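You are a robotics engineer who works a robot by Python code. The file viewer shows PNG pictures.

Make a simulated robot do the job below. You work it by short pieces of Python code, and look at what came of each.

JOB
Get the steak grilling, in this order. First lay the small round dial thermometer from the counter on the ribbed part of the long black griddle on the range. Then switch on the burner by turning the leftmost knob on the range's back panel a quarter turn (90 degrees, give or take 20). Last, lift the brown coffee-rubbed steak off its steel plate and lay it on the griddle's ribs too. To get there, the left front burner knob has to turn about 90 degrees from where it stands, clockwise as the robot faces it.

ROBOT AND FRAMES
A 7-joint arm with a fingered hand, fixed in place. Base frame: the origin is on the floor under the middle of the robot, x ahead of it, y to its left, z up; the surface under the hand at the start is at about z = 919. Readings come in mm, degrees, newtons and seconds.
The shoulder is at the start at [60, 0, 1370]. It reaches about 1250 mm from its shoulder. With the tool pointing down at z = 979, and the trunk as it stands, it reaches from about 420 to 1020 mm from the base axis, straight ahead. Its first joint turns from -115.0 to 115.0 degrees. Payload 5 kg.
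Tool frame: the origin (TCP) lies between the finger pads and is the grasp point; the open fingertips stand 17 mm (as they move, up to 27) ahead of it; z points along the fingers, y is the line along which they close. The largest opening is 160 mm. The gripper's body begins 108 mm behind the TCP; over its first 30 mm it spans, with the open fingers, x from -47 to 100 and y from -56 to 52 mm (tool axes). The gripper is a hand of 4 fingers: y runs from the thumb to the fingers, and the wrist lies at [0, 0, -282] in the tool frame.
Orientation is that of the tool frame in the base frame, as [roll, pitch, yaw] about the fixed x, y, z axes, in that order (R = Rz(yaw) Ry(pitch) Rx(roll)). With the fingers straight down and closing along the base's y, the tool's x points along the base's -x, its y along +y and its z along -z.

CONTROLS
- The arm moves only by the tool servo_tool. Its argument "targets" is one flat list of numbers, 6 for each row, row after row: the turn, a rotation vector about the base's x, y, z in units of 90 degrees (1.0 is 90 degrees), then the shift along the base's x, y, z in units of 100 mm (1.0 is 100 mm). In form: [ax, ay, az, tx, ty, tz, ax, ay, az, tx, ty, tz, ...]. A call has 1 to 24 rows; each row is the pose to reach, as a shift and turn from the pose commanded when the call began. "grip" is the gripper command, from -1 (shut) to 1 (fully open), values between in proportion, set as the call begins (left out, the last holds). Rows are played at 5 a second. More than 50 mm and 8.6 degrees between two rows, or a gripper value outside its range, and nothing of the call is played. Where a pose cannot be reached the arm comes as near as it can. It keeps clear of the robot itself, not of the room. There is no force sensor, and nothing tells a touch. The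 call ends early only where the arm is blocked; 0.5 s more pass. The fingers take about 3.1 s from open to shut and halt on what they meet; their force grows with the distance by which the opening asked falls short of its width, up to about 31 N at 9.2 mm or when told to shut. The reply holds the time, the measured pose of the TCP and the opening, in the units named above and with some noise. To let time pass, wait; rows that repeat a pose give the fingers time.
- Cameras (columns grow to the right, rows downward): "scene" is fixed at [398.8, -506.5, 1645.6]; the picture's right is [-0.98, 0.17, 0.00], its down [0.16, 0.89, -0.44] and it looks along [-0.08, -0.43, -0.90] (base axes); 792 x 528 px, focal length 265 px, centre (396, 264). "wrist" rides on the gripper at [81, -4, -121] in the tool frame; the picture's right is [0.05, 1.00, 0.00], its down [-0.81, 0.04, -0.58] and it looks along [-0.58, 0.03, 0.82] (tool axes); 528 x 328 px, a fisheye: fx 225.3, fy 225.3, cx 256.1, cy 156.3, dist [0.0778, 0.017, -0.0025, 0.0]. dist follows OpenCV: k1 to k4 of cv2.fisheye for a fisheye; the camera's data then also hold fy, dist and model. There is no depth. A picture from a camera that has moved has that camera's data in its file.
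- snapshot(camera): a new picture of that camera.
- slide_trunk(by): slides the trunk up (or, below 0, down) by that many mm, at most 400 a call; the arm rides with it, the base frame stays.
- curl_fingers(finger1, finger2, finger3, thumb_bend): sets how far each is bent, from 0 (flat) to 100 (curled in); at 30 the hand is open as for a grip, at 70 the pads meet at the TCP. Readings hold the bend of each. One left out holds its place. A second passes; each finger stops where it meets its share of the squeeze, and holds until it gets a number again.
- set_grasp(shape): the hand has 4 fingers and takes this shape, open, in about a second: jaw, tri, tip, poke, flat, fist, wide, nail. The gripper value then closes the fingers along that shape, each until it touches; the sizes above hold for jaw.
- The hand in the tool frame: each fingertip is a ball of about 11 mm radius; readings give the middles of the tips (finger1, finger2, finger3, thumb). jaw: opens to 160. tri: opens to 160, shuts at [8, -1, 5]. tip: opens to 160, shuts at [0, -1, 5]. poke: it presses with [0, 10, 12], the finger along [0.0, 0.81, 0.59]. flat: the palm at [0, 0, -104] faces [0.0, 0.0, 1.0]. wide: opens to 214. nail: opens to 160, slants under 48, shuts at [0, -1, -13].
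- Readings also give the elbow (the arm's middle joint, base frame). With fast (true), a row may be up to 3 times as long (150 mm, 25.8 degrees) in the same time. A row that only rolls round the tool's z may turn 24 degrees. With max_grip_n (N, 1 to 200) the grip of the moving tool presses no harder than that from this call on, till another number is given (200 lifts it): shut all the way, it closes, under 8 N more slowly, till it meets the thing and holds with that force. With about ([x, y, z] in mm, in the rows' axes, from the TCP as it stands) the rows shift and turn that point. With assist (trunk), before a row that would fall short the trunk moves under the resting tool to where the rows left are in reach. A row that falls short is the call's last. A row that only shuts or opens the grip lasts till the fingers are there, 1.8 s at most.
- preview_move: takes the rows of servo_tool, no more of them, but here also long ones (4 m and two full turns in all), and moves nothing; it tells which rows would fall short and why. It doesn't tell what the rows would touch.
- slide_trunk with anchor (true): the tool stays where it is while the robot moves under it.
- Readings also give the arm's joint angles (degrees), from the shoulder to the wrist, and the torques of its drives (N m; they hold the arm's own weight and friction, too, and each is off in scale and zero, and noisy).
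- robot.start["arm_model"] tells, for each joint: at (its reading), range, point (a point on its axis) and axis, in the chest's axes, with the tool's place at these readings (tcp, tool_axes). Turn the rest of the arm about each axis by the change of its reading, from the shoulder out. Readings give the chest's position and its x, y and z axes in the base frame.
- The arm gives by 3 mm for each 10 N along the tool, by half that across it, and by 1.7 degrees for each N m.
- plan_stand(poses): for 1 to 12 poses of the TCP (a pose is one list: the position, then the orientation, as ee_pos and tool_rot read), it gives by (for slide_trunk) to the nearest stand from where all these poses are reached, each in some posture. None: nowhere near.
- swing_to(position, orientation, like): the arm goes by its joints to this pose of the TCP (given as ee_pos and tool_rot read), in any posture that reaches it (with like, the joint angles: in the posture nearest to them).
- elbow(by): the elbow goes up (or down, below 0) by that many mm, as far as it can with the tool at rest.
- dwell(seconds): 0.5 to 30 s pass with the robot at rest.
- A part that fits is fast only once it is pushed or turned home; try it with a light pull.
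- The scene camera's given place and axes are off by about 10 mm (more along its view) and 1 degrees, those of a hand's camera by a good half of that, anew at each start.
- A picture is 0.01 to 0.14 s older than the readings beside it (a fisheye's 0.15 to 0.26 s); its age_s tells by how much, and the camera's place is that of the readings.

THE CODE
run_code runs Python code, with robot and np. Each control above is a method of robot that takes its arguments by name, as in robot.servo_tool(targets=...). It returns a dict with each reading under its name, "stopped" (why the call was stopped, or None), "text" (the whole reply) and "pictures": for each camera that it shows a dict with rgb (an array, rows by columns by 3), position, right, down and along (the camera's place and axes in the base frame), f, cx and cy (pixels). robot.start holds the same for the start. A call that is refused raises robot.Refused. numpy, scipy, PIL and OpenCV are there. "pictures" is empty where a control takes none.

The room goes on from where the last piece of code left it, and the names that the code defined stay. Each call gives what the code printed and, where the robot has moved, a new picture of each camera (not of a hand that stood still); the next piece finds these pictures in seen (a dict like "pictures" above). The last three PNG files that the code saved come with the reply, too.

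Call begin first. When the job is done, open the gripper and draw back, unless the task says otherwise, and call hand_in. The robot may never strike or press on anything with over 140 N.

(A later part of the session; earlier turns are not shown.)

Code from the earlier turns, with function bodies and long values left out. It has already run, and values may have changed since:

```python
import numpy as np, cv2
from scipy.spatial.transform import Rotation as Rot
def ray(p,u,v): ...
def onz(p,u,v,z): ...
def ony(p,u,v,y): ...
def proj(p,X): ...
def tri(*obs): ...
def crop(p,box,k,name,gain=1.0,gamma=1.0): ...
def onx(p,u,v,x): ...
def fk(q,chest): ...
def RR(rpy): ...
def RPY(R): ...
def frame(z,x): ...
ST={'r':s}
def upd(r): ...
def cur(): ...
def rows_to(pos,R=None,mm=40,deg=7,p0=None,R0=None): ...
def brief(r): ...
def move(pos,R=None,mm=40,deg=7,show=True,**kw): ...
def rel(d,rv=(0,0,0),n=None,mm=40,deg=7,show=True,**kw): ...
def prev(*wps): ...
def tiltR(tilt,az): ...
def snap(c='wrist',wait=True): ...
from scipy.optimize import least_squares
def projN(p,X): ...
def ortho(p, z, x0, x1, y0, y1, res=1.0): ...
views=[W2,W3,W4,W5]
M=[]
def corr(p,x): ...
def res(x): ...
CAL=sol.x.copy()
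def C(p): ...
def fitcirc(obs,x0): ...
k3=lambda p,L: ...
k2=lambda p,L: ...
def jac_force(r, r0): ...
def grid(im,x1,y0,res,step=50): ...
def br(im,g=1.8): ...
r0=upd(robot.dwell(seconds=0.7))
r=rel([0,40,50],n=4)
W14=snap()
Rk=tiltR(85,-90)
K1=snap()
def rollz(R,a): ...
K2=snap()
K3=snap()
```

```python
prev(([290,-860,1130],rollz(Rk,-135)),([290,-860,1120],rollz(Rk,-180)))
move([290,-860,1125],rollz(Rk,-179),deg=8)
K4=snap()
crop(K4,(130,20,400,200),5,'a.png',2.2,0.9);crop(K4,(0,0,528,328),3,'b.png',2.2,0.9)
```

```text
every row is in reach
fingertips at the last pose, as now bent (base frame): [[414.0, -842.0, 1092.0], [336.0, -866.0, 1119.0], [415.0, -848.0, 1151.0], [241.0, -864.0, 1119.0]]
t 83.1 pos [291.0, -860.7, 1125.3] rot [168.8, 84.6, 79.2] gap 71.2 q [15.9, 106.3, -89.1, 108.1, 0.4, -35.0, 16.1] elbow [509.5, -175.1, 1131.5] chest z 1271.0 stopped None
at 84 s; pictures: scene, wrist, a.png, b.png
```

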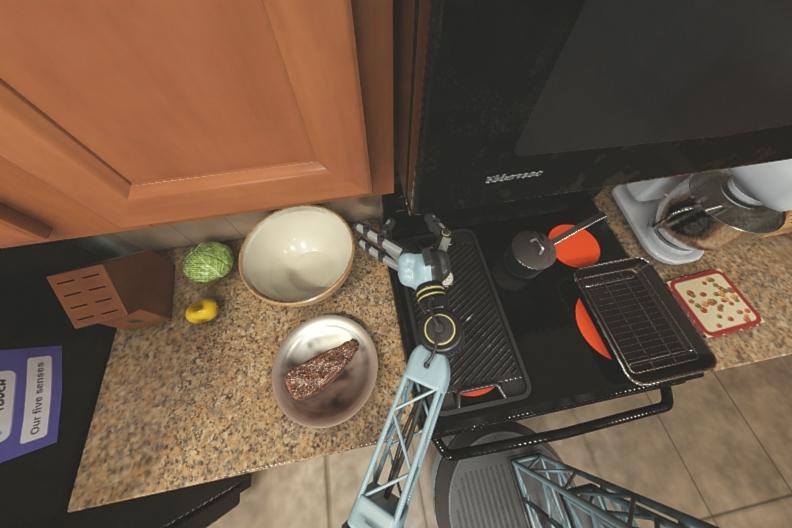

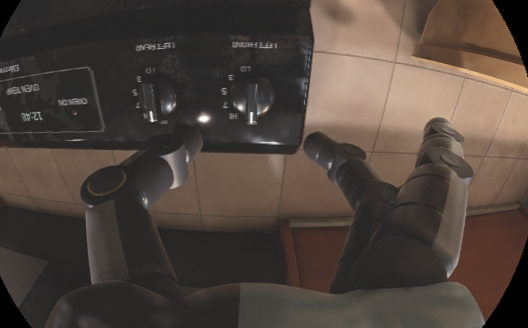

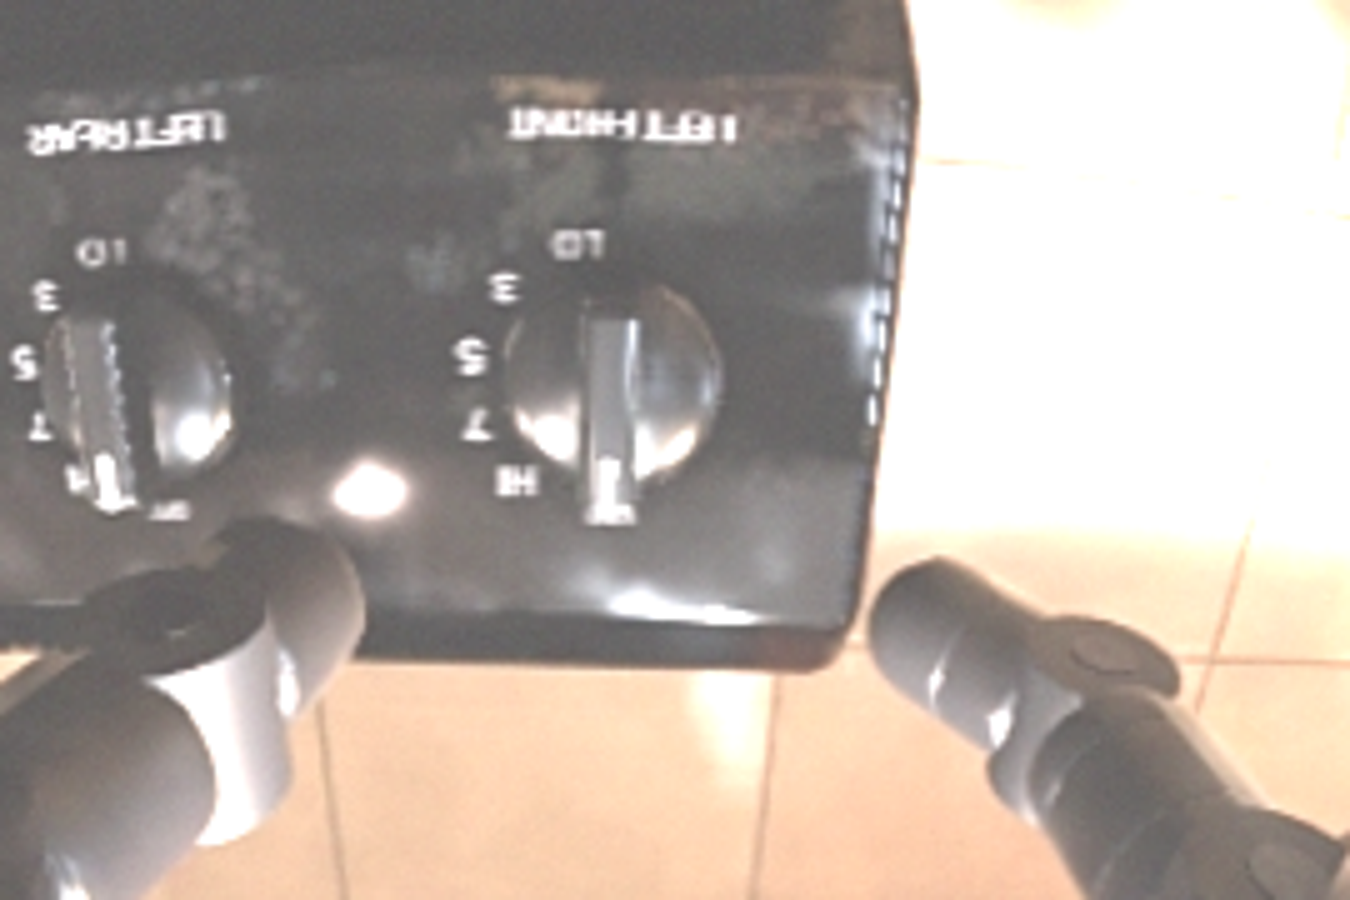

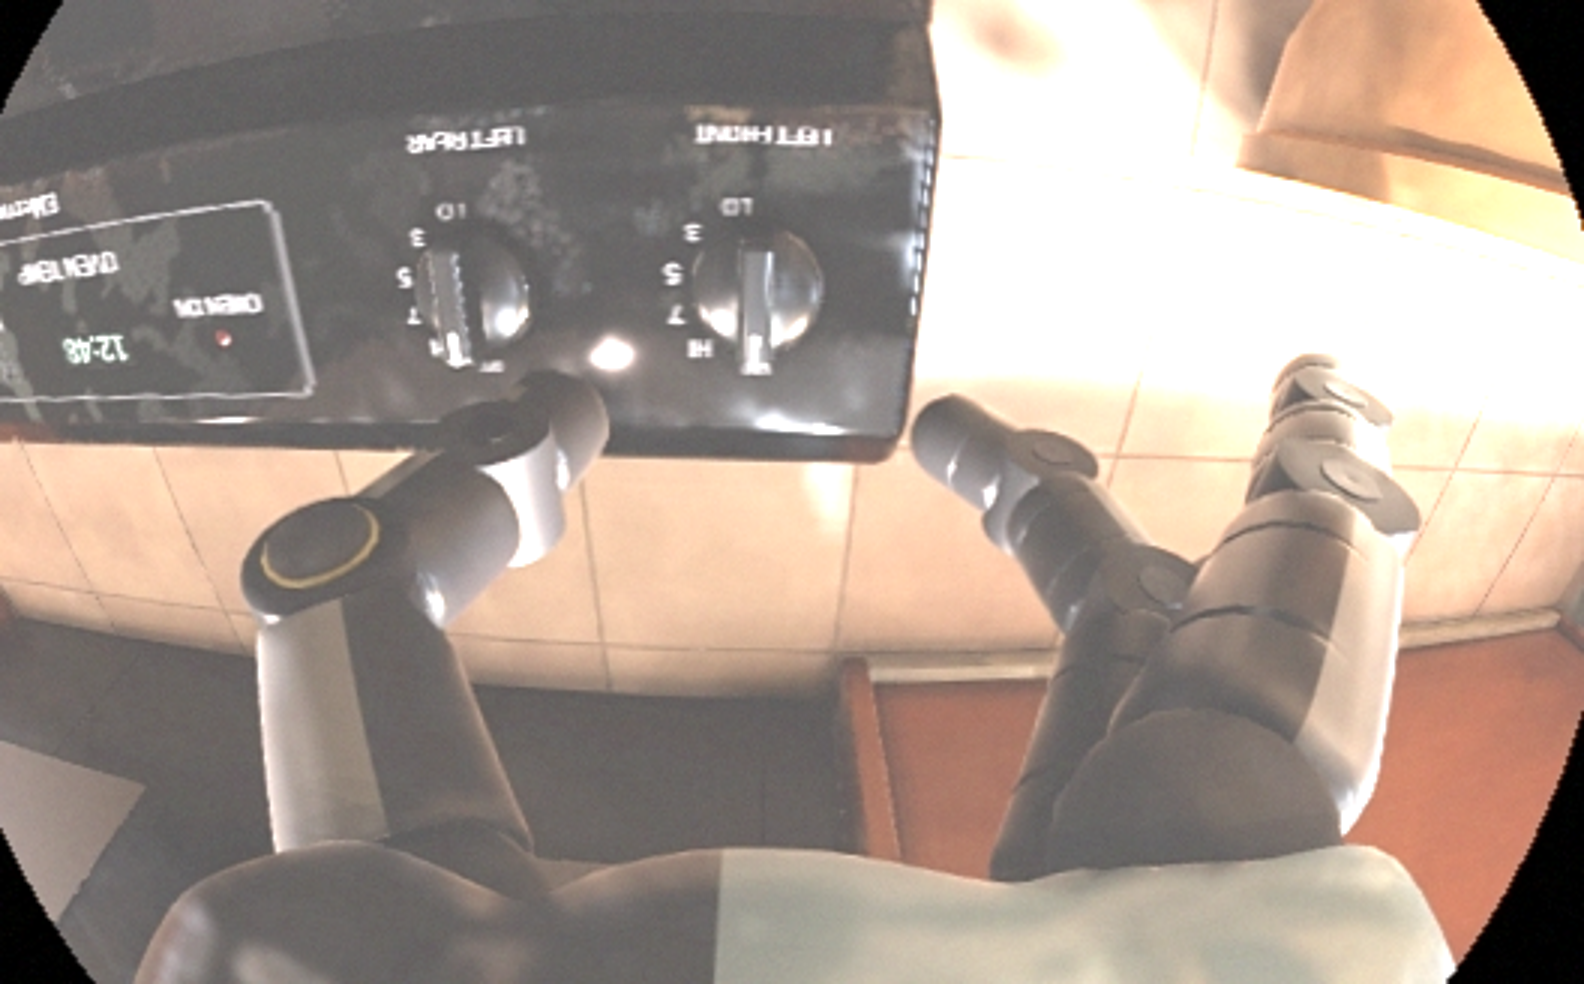

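```python
KV=[K1,K2,K3,K4]
def kp(i,u,v):
    return (170+(u+.5)/8-.5,(v+.5)/8-.5) if i==0 else (130+(u+.5)/5-.5,20+(v+.5)/5-.5)
PT=dict(OFF=[(452,235),(635,334),(670,420),(611,515)],HI=[(582,286),(731,375),(629,507),(516,482)],
 n7=[(632,365),(765,432),(570,535),(477,427)],n5=[(634,454),(759,492),(504,533),(471,357)],n3=[(590,535),(720,546),(445,499),(505,288)],
 LO=[(503,583),None,(400,435),(579,244)],LF=[(460,712),(615,653),(298,393),(622,126)],
 wlo=[(436,415),(630,496),(546,467),(609,458)],wup=[(436,328),(633,436),(611,471),None],barlo=[None,(622,608),(412,455),(611,319)],
 w2=[(1105,453),(1120,532),(540,850),(104,453)],OFF2=[(1088,270),(1102,376),(641,786),(169,511)])
def triall(x):
    vs=[corr(p,x) for p in KV];o={};e=[]
    for n,L in PT.items():
        ob=[(vs[i],*kp(i,*uv)) for i,uv in enumerate(L) if uv]
        X,er=tri(*ob);o[n]=(X,er)
        for p,u,v in ob: e+=list(proj(p,X)-[u,v])
    return o,np.array(e)
def res2(x):
    vs=[corr(p,x) for p in views];o=[]
    for i,j,a,b in M[::12]:
        o+=list((onz(vs[i],*a,x[6])-onz(vs[j],*b,x[6]))[:2]*0.15)
    return np.r_[triall(x)[1]*0.6,o,x[:3]/0.6,x[3:6]/4]
so2=least_squares(res2,CAL);print(np.round(so2.x,2).tolist())
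for x in(CAL,so2.x):
    o,e=triall(x);print('rms',e.std())
    for n,v in o.items(): print(n,v)
```

```text
[0.18, -0.16, 0.19, 2.4, -1.79, -2.11, 914.77]
rms 0.5707807050905862
OFF (array([ 288.6, -952.1, 1139.5]), [0.9, 0.7, 0.5, 0.7])
HI (array([ 269. , -951.2, 1132.2]), [1.0, 1.1, 0.7, 0.6])
n7 (array([ 261.1, -951. , 1120.2]), [1.1, 0.9, 0.7, 0.8])
n5 (array([ 260.4, -951.3, 1105.9]), [1.1, 1.2, 0.8, 0.7])
n3 (array([ 267.3, -951.5, 1092.3]), [1.3, 1.0, 0.5, 0.6])
LO (array([ 281.2, -951.4, 1083.5]), [1.0, 0.1, 1.0])
LF (array([ 289.1, -952.2, 1060.9]), [1.6, 0.6, 0.3, 0.9])
wlo (array([ 288.1, -925.9, 1118.3]), [1.1, 1.0, 0.6, 0.6])
wup (array([ 287.8, -926.9, 1130.3]), [0.8, 1.2, 0.5])
barlo (array([ 288.7, -925.8, 1093.2]), [0.6, 0.4, 0.2])
w2 (array([ 192. , -926.4, 1117.1]), [1.1, 0.9, 0.8, 1.1])
OFF2 (array([ 192.7, -951.9, 1138.8]), [1.3, 1.2, 0.9, 0.8])
rms 0.4840408990885053
OFF (array([ 288.7, -954.9, 1139.7]), [0.5, 0.5, 0.6, 0.5])
HI (array([ 268.9, -953.9, 1132.3]), [0.6, 1.0, 0.9, 0.5])
n7 (array([ 260.9, -953.7, 1120.1]), [0.7, 0.7, 0.9, 0.6])
n5 (array([ 260.2, -954. , 1105.6]), [0.7, 1.0, 1.1, 0.5])
n3 (array([ 267.2, -954.2, 1091.9]), [0.8, 0.9, 0.6, 0.5])
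LO (array([ 281.2, -954.3, 1083. ]), [0.7, 0.5, 0.8])
LF (array([ 289.3, -954.9, 1060.1]), [1.0, 0.5, 0.1, 0.6])
wlo (array([ 288.2, -928.4, 1118.1]), [0.6, 0.8, 0.7, 0.5])
wup (array([ 288. , -929. , 1130.4]), [0.5, 1.0, 0.6])
barlo (array([ 288.7, -928.3, 1092.6]), [0.5, 0.4, 0.2])
w2 (array([ 191.1, -928.8, 1117.1]), [0.6, 0.7, 1.1, 0.8])
OFF2 (array([ 191.9, -954.4, 1139. ]), [1.0, 1.1, 1.2, 0.5])
at 84 s; pictures: none, as the robot has not moved
```

```python
CAL=so2.x.copy()
Rn=frame([0,-1,0],[0,0,-1])
move([288.5,-860,1115],Rn)
r=upd(robot.set_grasp(shape='tri'));print(r['fingertips'],r['finger_gap'],r['bend'])
for g in(-0.6,-0.87,-0.65):
    r=rel([0,0,0],n=9,grip=g,show=False,max_grip_n=20);r=upd(robot.dwell(seconds=0.7));print(g,r['fingertips'],r['finger_gap'],r['bend'])
K5=snap(wait=False);crop(K5,(0,0,528,328),3,'a.png',1.8)
```

```text
t 84.7 pos [288.9, -859.0, 1115.7] rot [-82.6, 89.8, -172.9] gap 71.2 q [15.6, 107.6, -86.1, 107.1, 15.5, -32.9, 2.8] elbow [506.1, -167.4, 1114.6] chest z 1270.5 stopped None
[[30.5, 92.2, 5.9], [0.8, 89.2, 6.7], [-30.0, 124.6, -15.5], [0.0, -90.1, 5.6]] 159.7 [29.0, 31.0, 1.0, 31.0]
-0.6 [[30.2, 26.3, 5.7], [-0.2, 25.5, 6.1], [-29.5, 124.0, -15.6], [0.3, -28.9, 5.3]] 31.7 [62.0, 62.0, 2.0, 62.0]
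-0.87 [[30.8, 15.9, 6.1], [0.5, 15.0, 6.1], [-28.9, 122.2, -11.5], [0.1, -18.6, 4.0]] 10.7 [67.0, 68.0, 3.0, 67.0]
-0.65 [[29.4, 24.4, 6.5], [0.1, 25.1, 5.4], [-28.9, 122.2, -11.5], [-0.4, -27.4, 4.1]] 28.4 [63.0, 63.0, 3.0, 63.0]
at 98 s; pictures: scene, wrist, a.png
```

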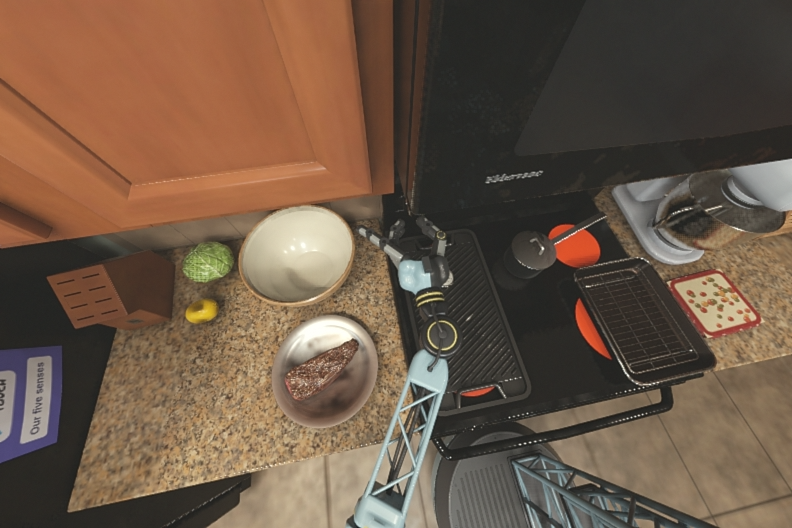

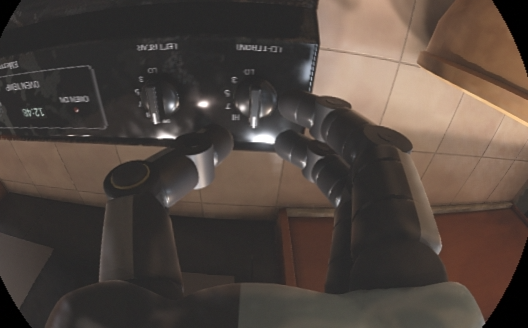

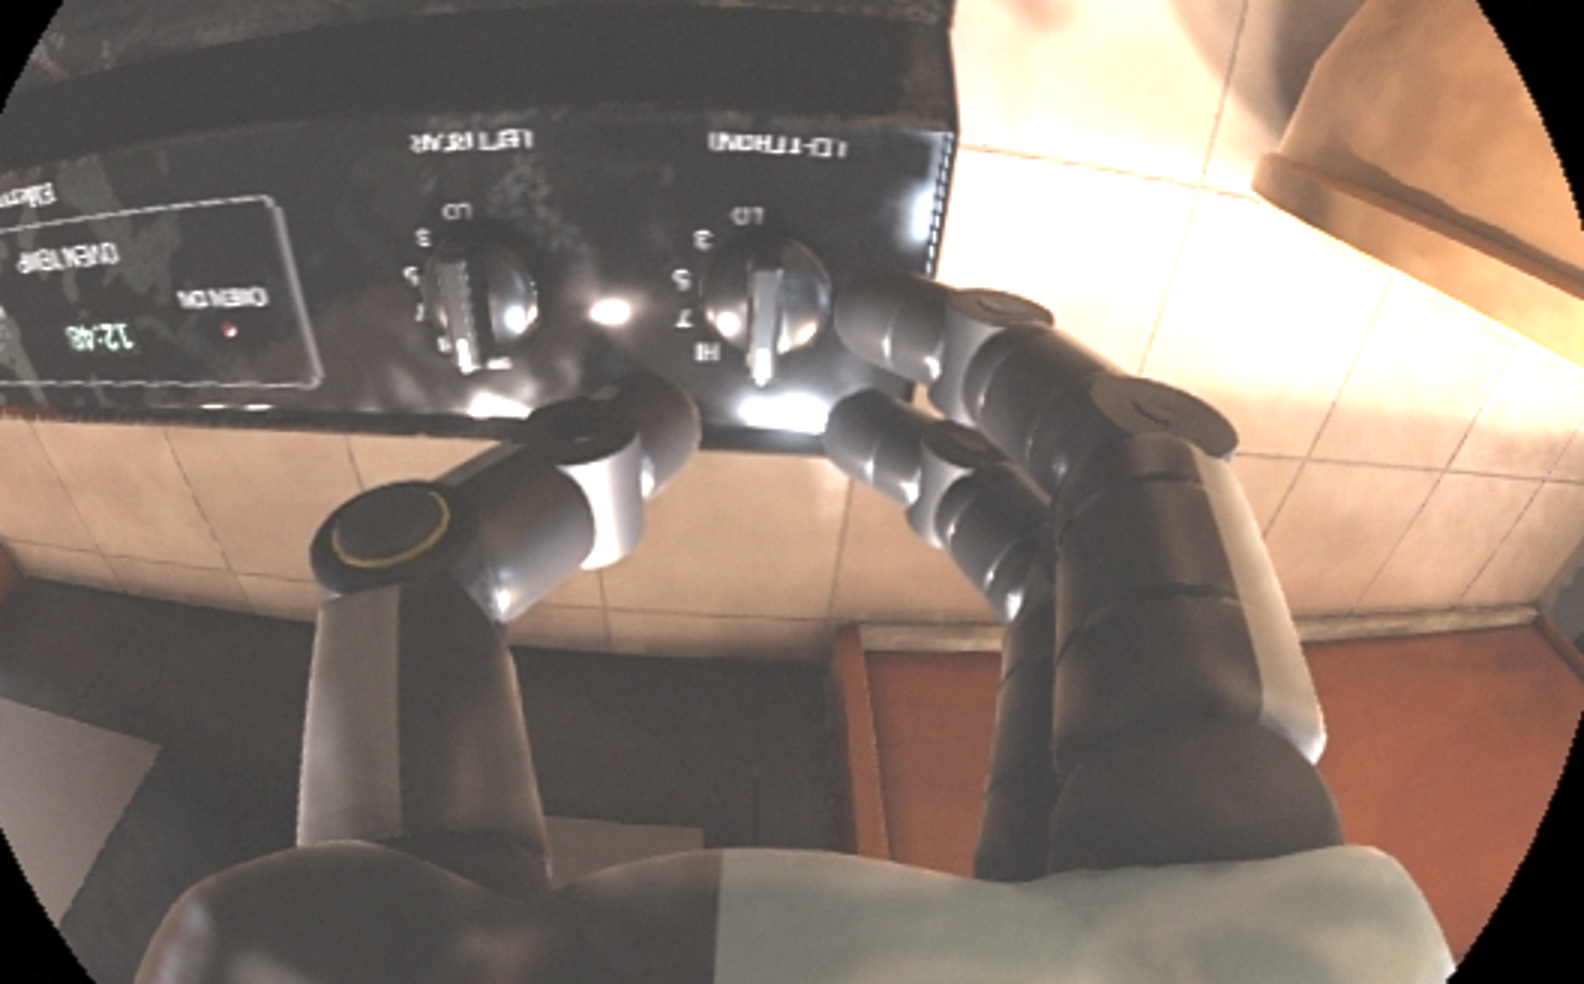

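```python
r=upd(robot.set_grasp(shape='tip'))
r=rel([0,0,0],n=9,grip=-0.68,show=False);r=upd(robot.dwell(seconds=0.7));print(r['fingertips'],r['finger_gap'])
def avgpose(n=5):
    P=[];Q=[];T=[]
    for _ in range(n):
        r=upd(robot.dwell(seconds=0.5));P.append(r['ee_pos']);Q.append(RR(r['tool_rot']));T.append(r['joint torques'])
    r=dict(r);r['ee_pos']=list(np.mean(P,0));r['tool_rot']=list(RPY(Rot.from_matrix(Q).mean().as_matrix()));r['joint torques']=list(np.mean(T,0));ST['r']=r
    return r
avgpose()
move([289.7,-903,1111],Rn,mm=12)
r0=avgpose();print(np.array(r0['ee_pos']),RR(r0['tool_rot']).round(3).tolist())
K6=snap(wait=False);crop(K6,(170,60,350,200),8,'a.png',1.8)
print(proj(C(K6),[288.4,-928.4,1111]),proj(C(K6),[288.2,-928.4,1118.1]))
```

```text
[[30.4, 122.4, -11.9], [0.3, 22.8, 6.1], [-29.5, 124.4, -15.8], [-0.6, -24.7, 4.0]] 26.2
t 107.8 pos [288.6, -903.8, 1111.2] rot [-44.0, 89.7, -134.2] gap 26.2 q [20.1, 107.9, -87.7, 100.5, 16.6, -30.7, 1.6] elbow [491.9, -205.3, 1114.1] chest z 1270.1 stopped None
[ 288.8 -904.  1111.3] [[0.001, 1.0, -0.001], [0.0, -0.001, -1.0], [-1.0, 0.001, -0.0]]
[250.4 133.7] [249.8 141.8]
at 110 s; pictures: scene, wrist, a.png
```

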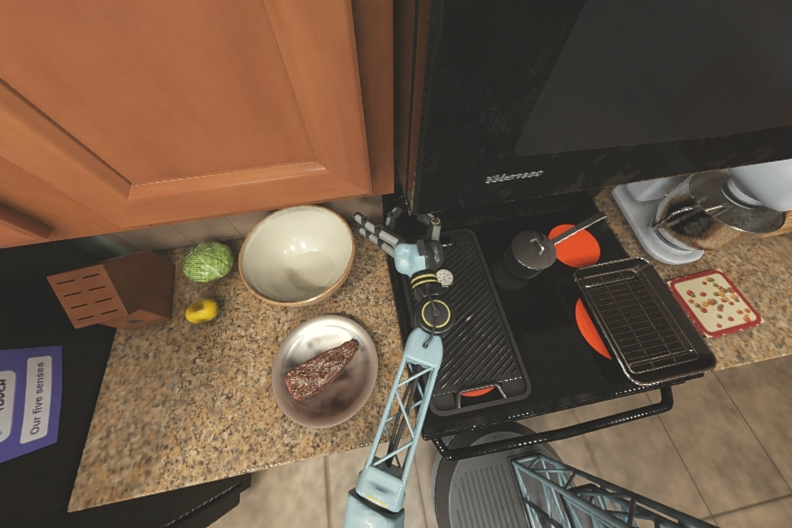

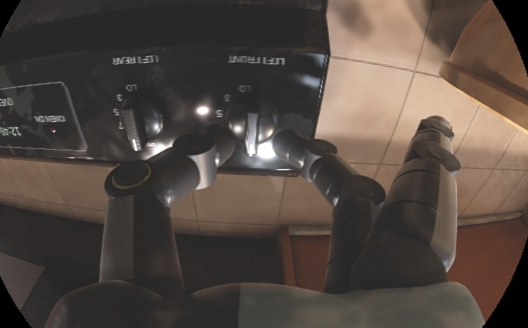

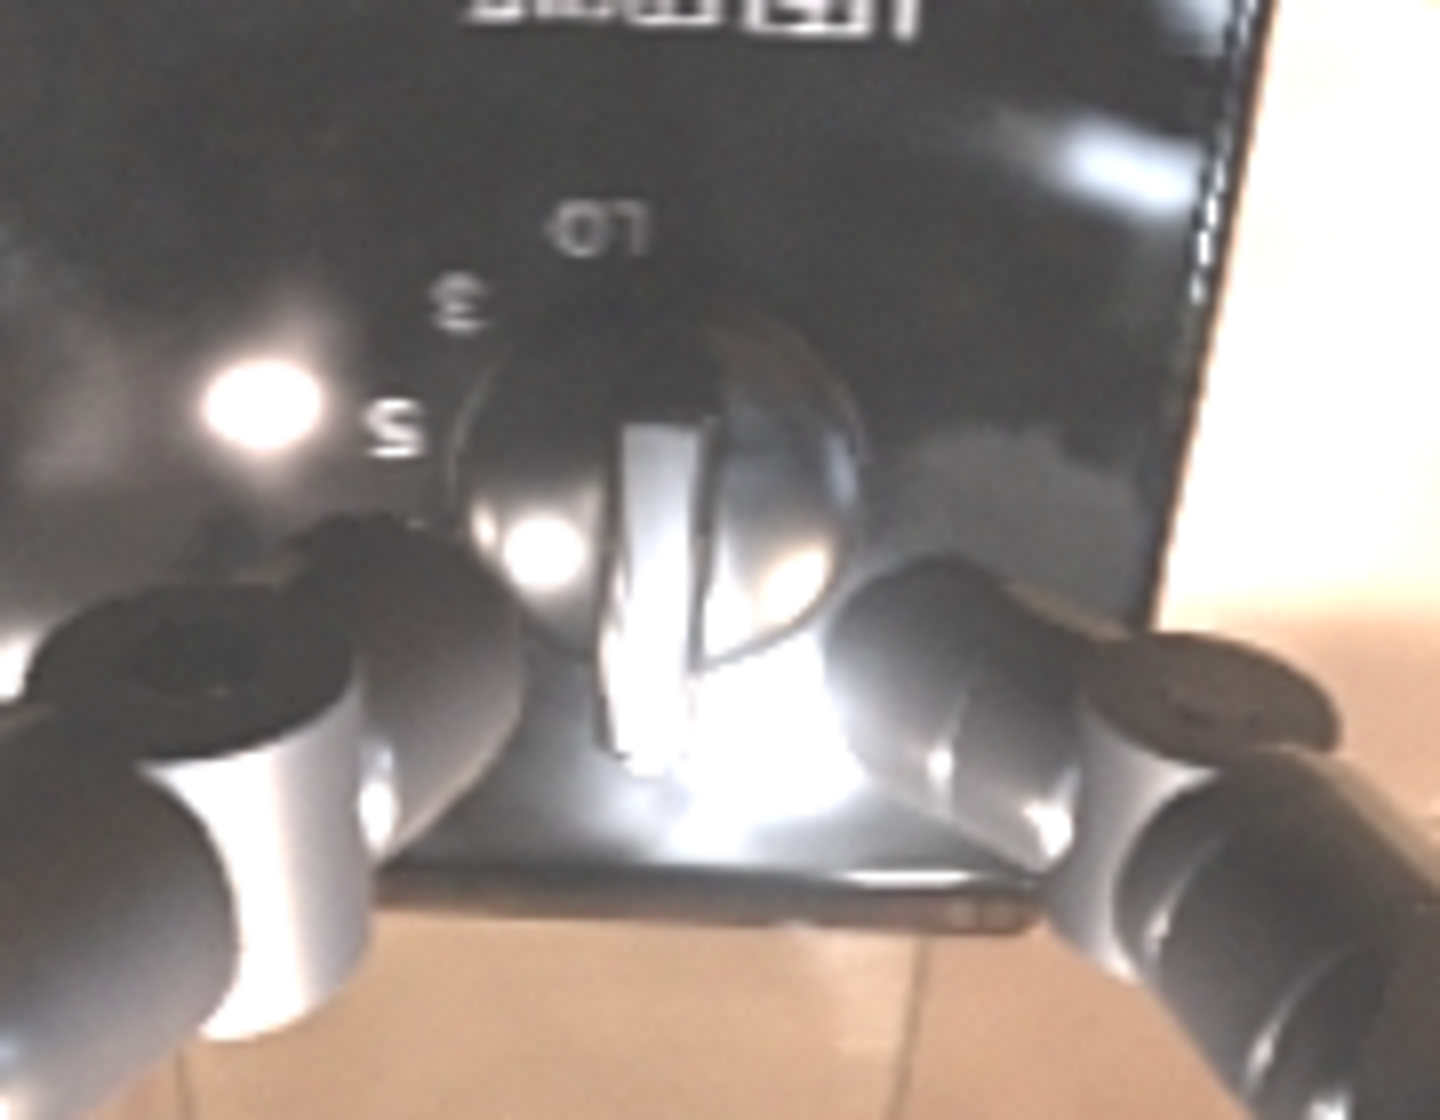

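```python
rel([-1.2,-12,0],n=3,show=False)
r0=avgpose(3);print(np.array(r0['ee_pos']))
for i in range(10):
    rel([0,-1.5,0],show=False);r=avgpose(2);f=jac_force(r,r0)
    print(np.array(r['ee_pos']),r['finger_gap'],r['fingertips'][1],r['fingertips'][3],f)
    if f[1]>2.0: break
K7=snap(wait=False);crop(K7,(170,60,350,200),8,'a.png',1.8)
```

```text
[ 288.3 -915.4 1112.8]
[ 288.3 -915.4 1112.8] 26.2 [0.3, 22.8, 6.1] [-0.6, -24.7, 4.0] [-0.   0.4 -0.1]
[ 286.2 -917.5 1110.7] 26.2 [0.3, 22.8, 6.1] [-0.6, -24.7, 4.0] [-0.   0.6 -0.1]
[ 287.6 -919.2 1111.1] 26.2 [0.3, 22.8, 6.1] [-0.6, -24.7, 4.0] [-0.1  0.1 -0.2]
[ 287.7 -920.  1110.6] 26.2 [0.3, 22.8, 6.1] [-0.6, -24.7, 4.0] [ 0.  -0.  -0.3]
[ 288.1 -922.4 1110.8] 26.9 [0.3, 22.8, 6.1] [-0.6, -24.7, 4.0] [ 0.1  0.7 -0.1]
[ 288.4 -922.  1111.2] 26.6 [0.5, 24.0, 6.5] [-0.6, -24.7, 4.0] [ 0.3  1.8 -0.2]
[ 288.6 -923.6 1110.1] 25.3 [-0.2, 23.3, 5.6] [-0.3, -25.0, 5.7] [ 0.3  4.1 -0.3]
at 123 s; pictures: scene, wrist, a.png
```

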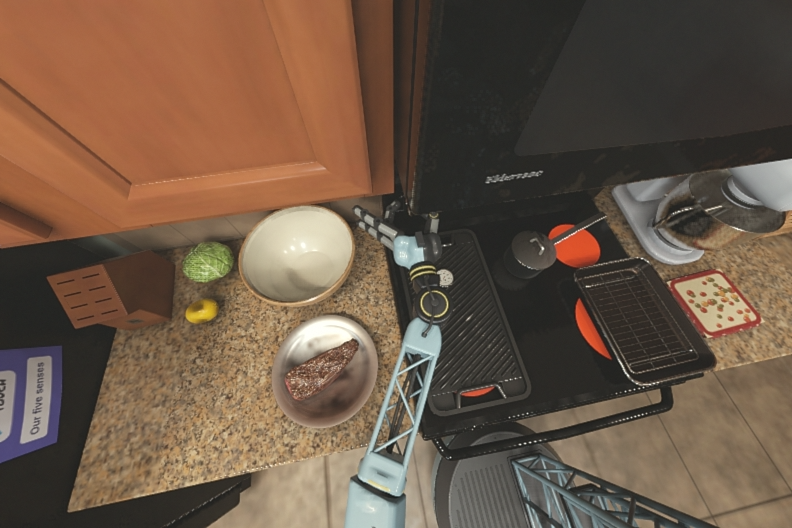

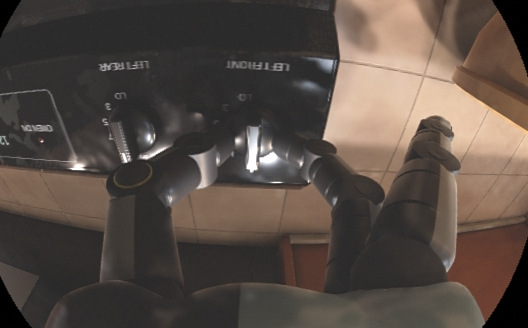

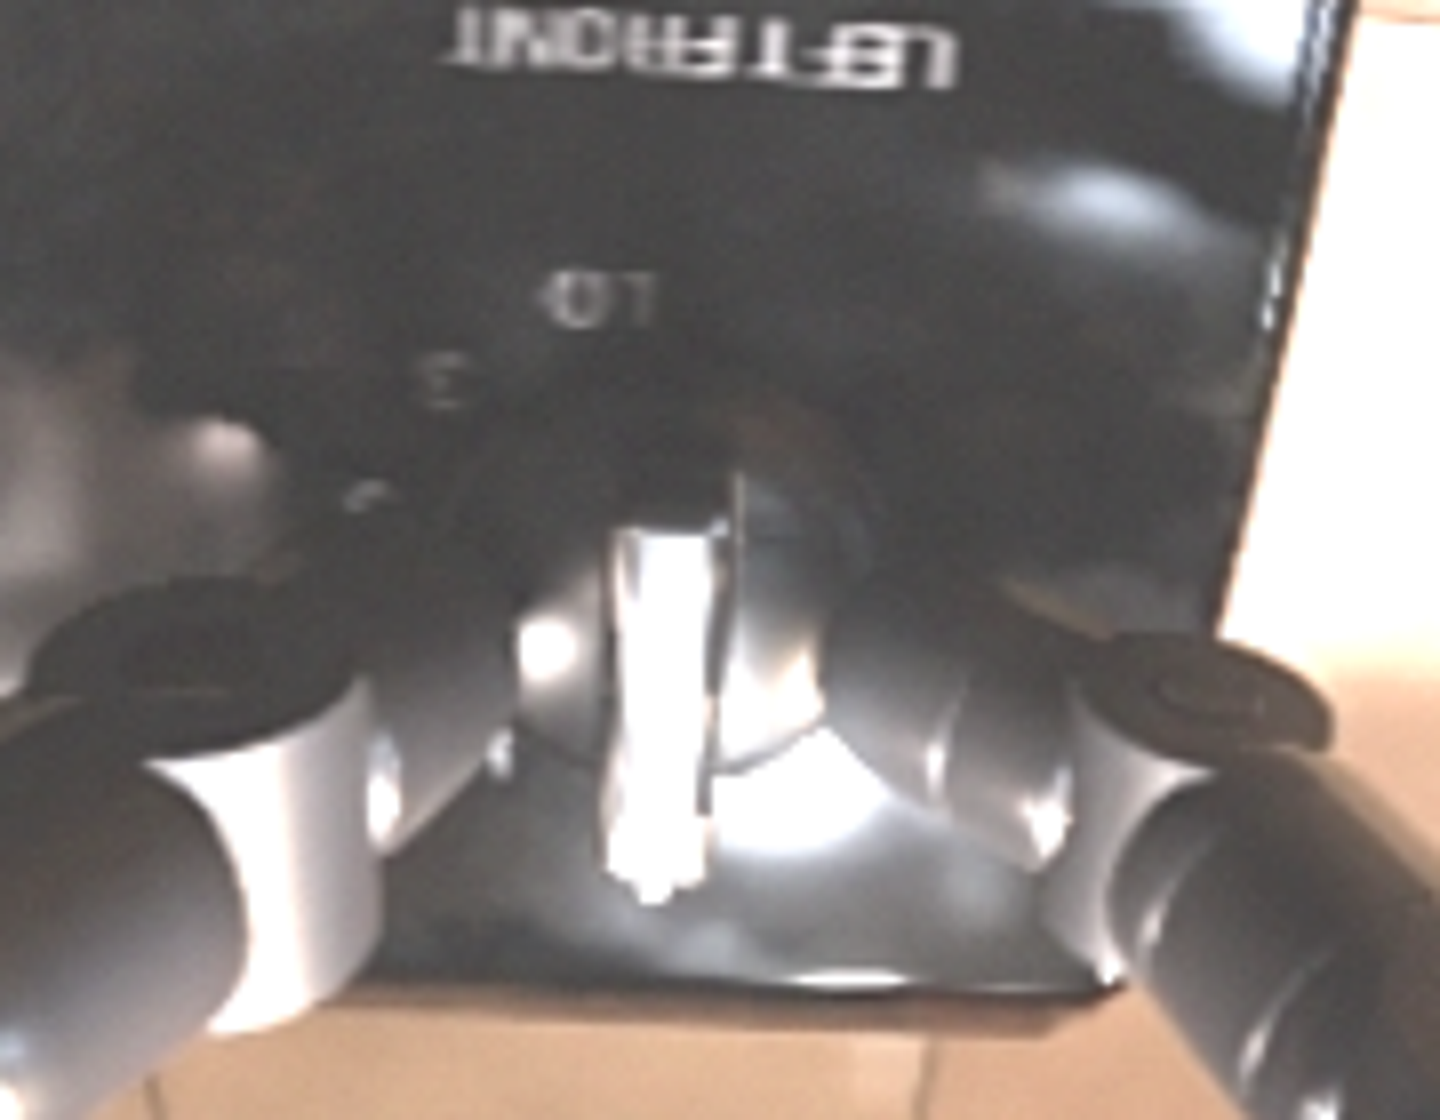

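```python
rel([0,2.8,0],show=False);r=avgpose(2);print(np.array(r['ee_pos']),jac_force(r,r0))
r=rel([0,0,0],n=6,grip=-1,max_grip_n=20)
r=avgpose(3);print(np.array(r['ee_pos']),r['finger_gap'],r['fingertips'],jac_force(r,r0),r['joint torques'])
K8=snap(wait=False);crop(K8,(170,60,350,200),8,'a.png',1.8)
```

```text
[ 289.1 -920.5 1111.6] [0.1 0.6 0.3]
t 127.2 pos [289.9, -920.6, 1111.0] rot [120.3, 89.9, 30.4] gap 20.2 q [22.2, 107.3, -88.1, 97.7, 16.4, -30.1, 1.1] elbow [483.0, -217.8, 1120.2] chest z 1270.1 stopped None
[ 289.8 -920.5 1111. ] 19.9 [[30.1, 101.1, 2.0], [0.6, 22.3, 6.3], [-29.8, 94.5, 4.4], [0.1, -20.2, 3.0]] [ 2.5  2.9 -0.4] [np.float64(3.0400000000000005), np.float64(-40.25), np.float64(-21.023333333333337), np.float64(7.1000000000000005), np.float64(1.1300000000000001), np.float64(0.7466666666666667), np.float64(0.17666666666666667)]
at 129 s; pictures: scene, wrist, a.png
```

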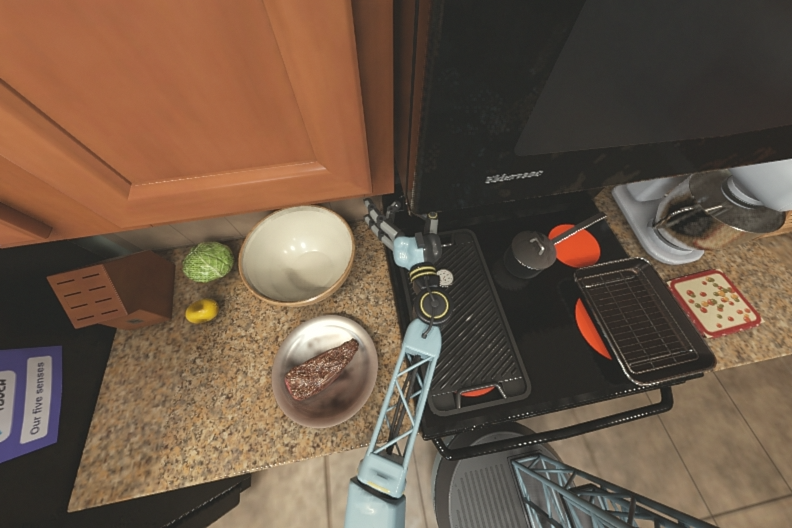

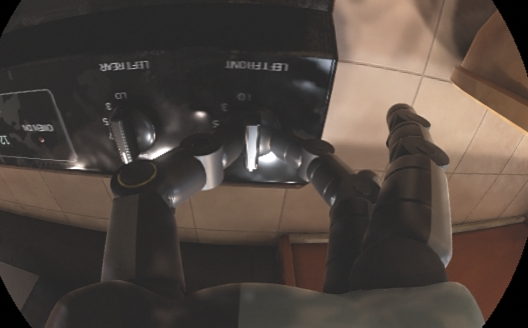

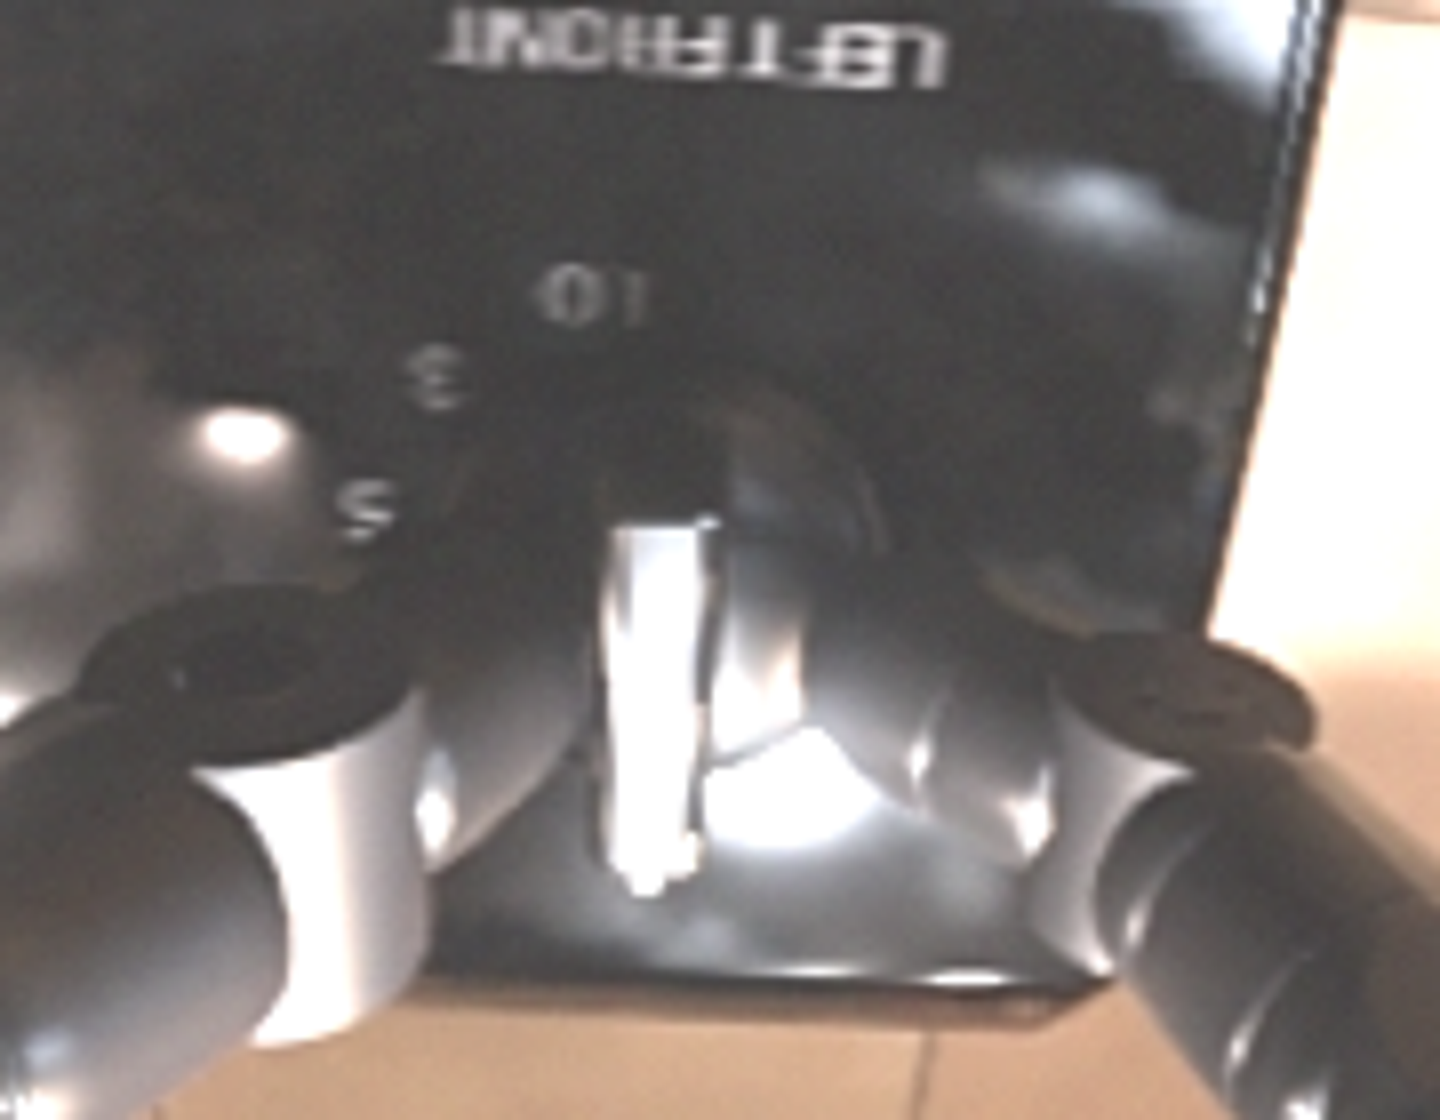

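```python
r=rel([0,0,0],n=3,grip=-0.68,show=False)
r=rel([-0.7,2.5,0],n=2,show=False);r=avgpose(2);print(np.array(r['ee_pos']),r['finger_gap'],jac_force(r,r0))
r=rel([0,0,0],n=6,grip=-1,max_grip_n=20,show=False)
r=avgpose(3);print(np.array(r['ee_pos']),r['finger_gap'],r['fingertips'],jac_force(r,r0),np.round(r['joint torques'],2).tolist())
K8=snap(wait=False);crop(K8,(170,60,350,200),8,'a.png',1.8)
```

```text
[ 287.5 -919.9 1110.6] 24.5 [ 0.2  0.4 -0.1]
[ 286.8 -917.5 1110.5] 12.2 [[30.3, 97.0, 4.3], [-0.4, 15.4, 3.3], [-30.0, 95.3, 4.3], [0.1, -13.8, 3.8]] [-2.7  6.2 -0.1] [-0.97, -40.92, -22.27, 2.92, 1.13, -0.74, 0.13]
at 136 s; pictures: scene, wrist, a.png
```

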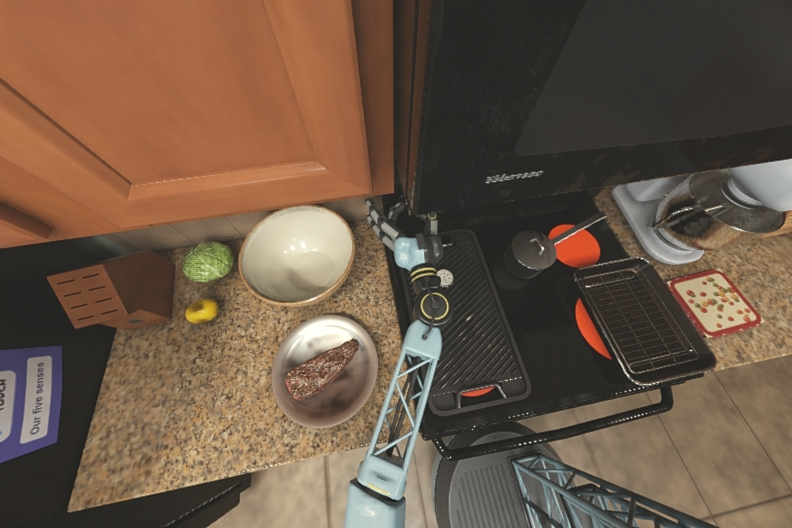

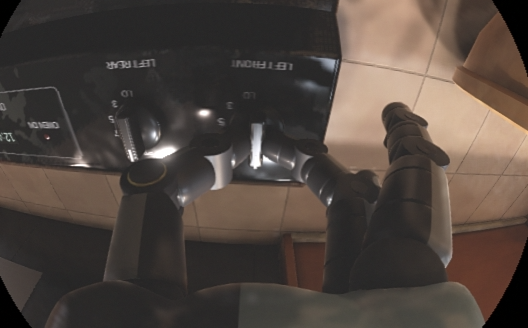

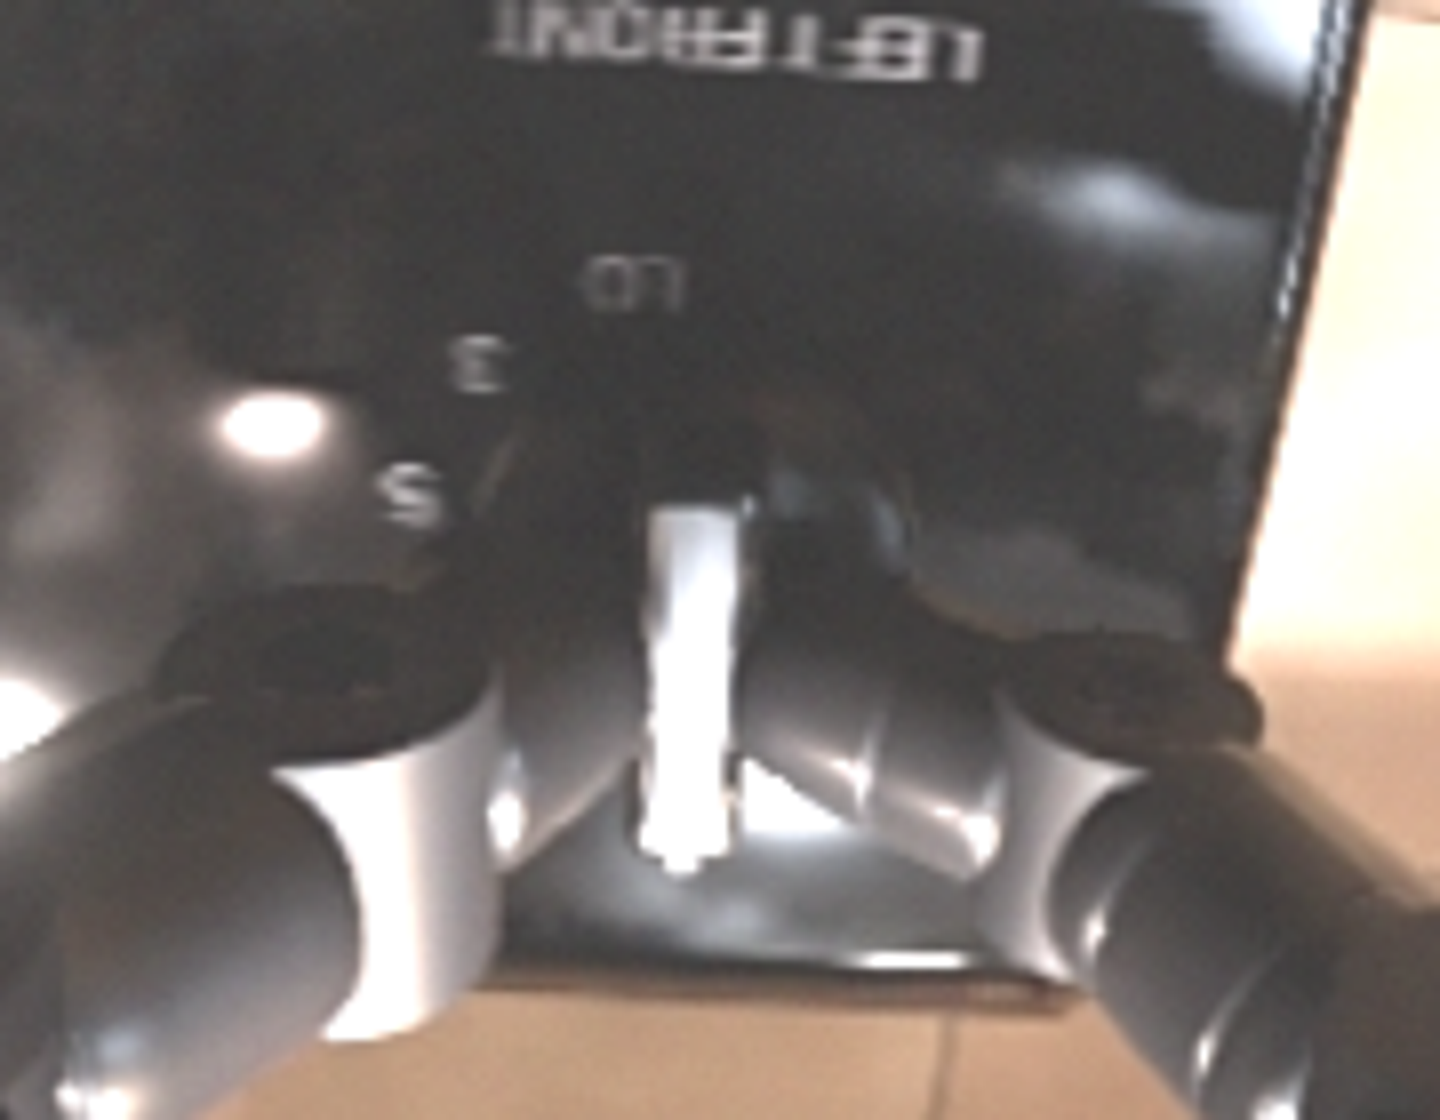

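```python
def handroll():
    R=cur()[1];x=R[:,0]
    # 0 at start (tool x down); clockwise as seen facing -y is positive
    return np.degrees(np.arctan2(x[0],-x[2]))
print(handroll())
r=rel([0,0,0],rv=[0,-20,0],n=8,about=[0.7,0,0.3])
r=avgpose(2);print(handroll(),np.array(r['ee_pos']),r['finger_gap'],r['fingertips'],np.round(r['joint torques'],2).tolist())
K9=snap(wait=False);crop(K9,(170,60,350,200),8,'a.png',1.8)
```

```text
0.03144075210909199
t 137.4 pos [286.8, -918.2, 1110.2] rot [90.0, 70.3, -0.6] gap 12.3 q [22.4, 101.2, -82.3, 98.1, 21.8, -31.8, 8.6] elbow [493.4, -225.0, 1165.6] chest z 1270.1 stopped None
19.799554994668945 [ 286.9 -918.2 1110.2] 12.3 [[30.3, 97.0, 4.3], [-0.4, 15.4, 3.3], [-30.0, 95.3, 4.3], [-0.1, -14.3, 3.1]] [-2.3, -41.88, -22.2, 0.34, 1.01, -1.56, 0.14]
at 138 s; pictures: scene, wrist, a.png
```

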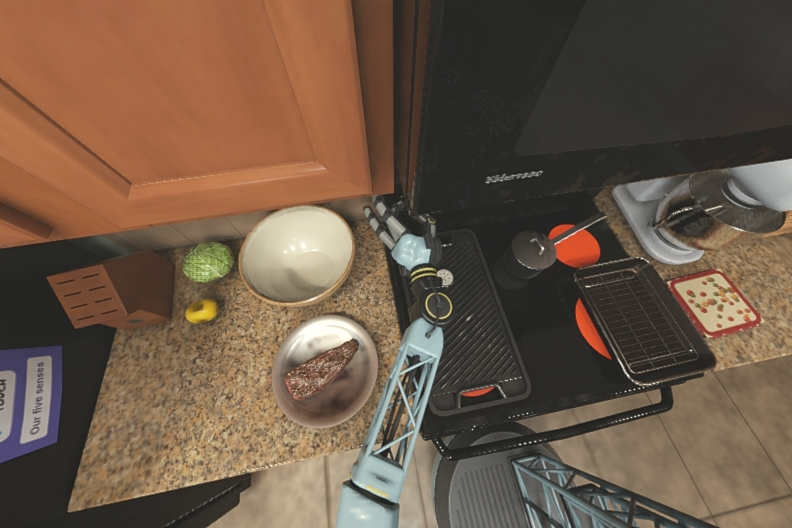

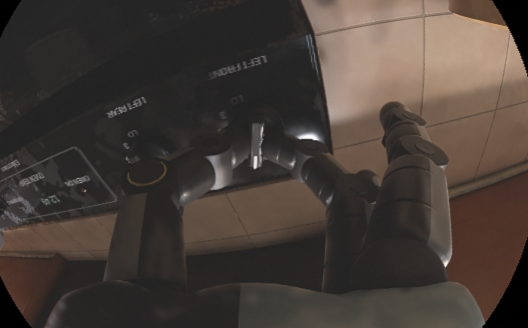

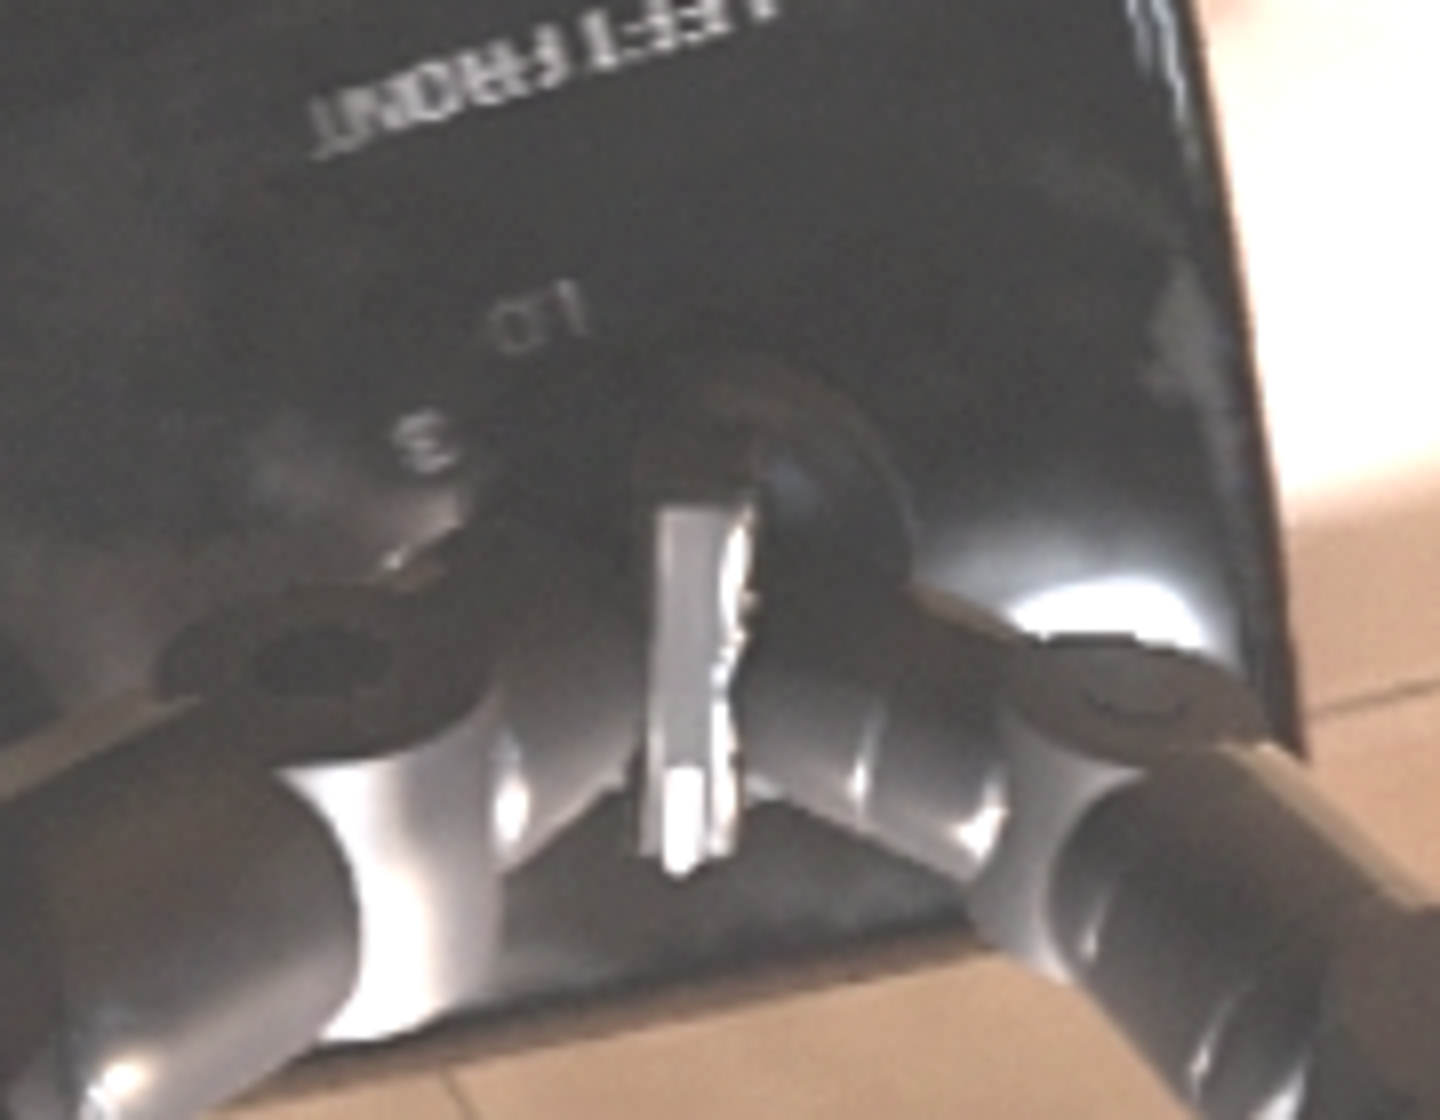

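```python
for a in(35,35.5):
    r=rel([0,0,0],rv=[0,-a,0],n=13,show=False)
    r=avgpose(2);print(handroll(),np.array(r['ee_pos']),r['finger_gap'],r['stopped'],r['elbow'],np.round(r['joint torques'],2).tolist())
    if r['finger_gap']>15 or r['finger_gap']<6: break
K10=snap(wait=False);crop(K10,(170,60,350,200),8,'a.png',1.8)
```

```text
54.99897493467798 [ 285.7 -918.1 1109.9] 12.2 None [497.4, -249.8, 1255.8] [-0.69, -44.1, -22.75, -2.42, 1.25, -1.83, 0.12]
90.49999999999999 [ 289.3 -917.6 1109.4] 12.2 None [473.1, -278.2, 1337.7] [-0.34, -45.85, -21.4, -6.68, 1.02, -2.55, 0.04]
at 146 s; pictures: scene, wrist, a.png
```

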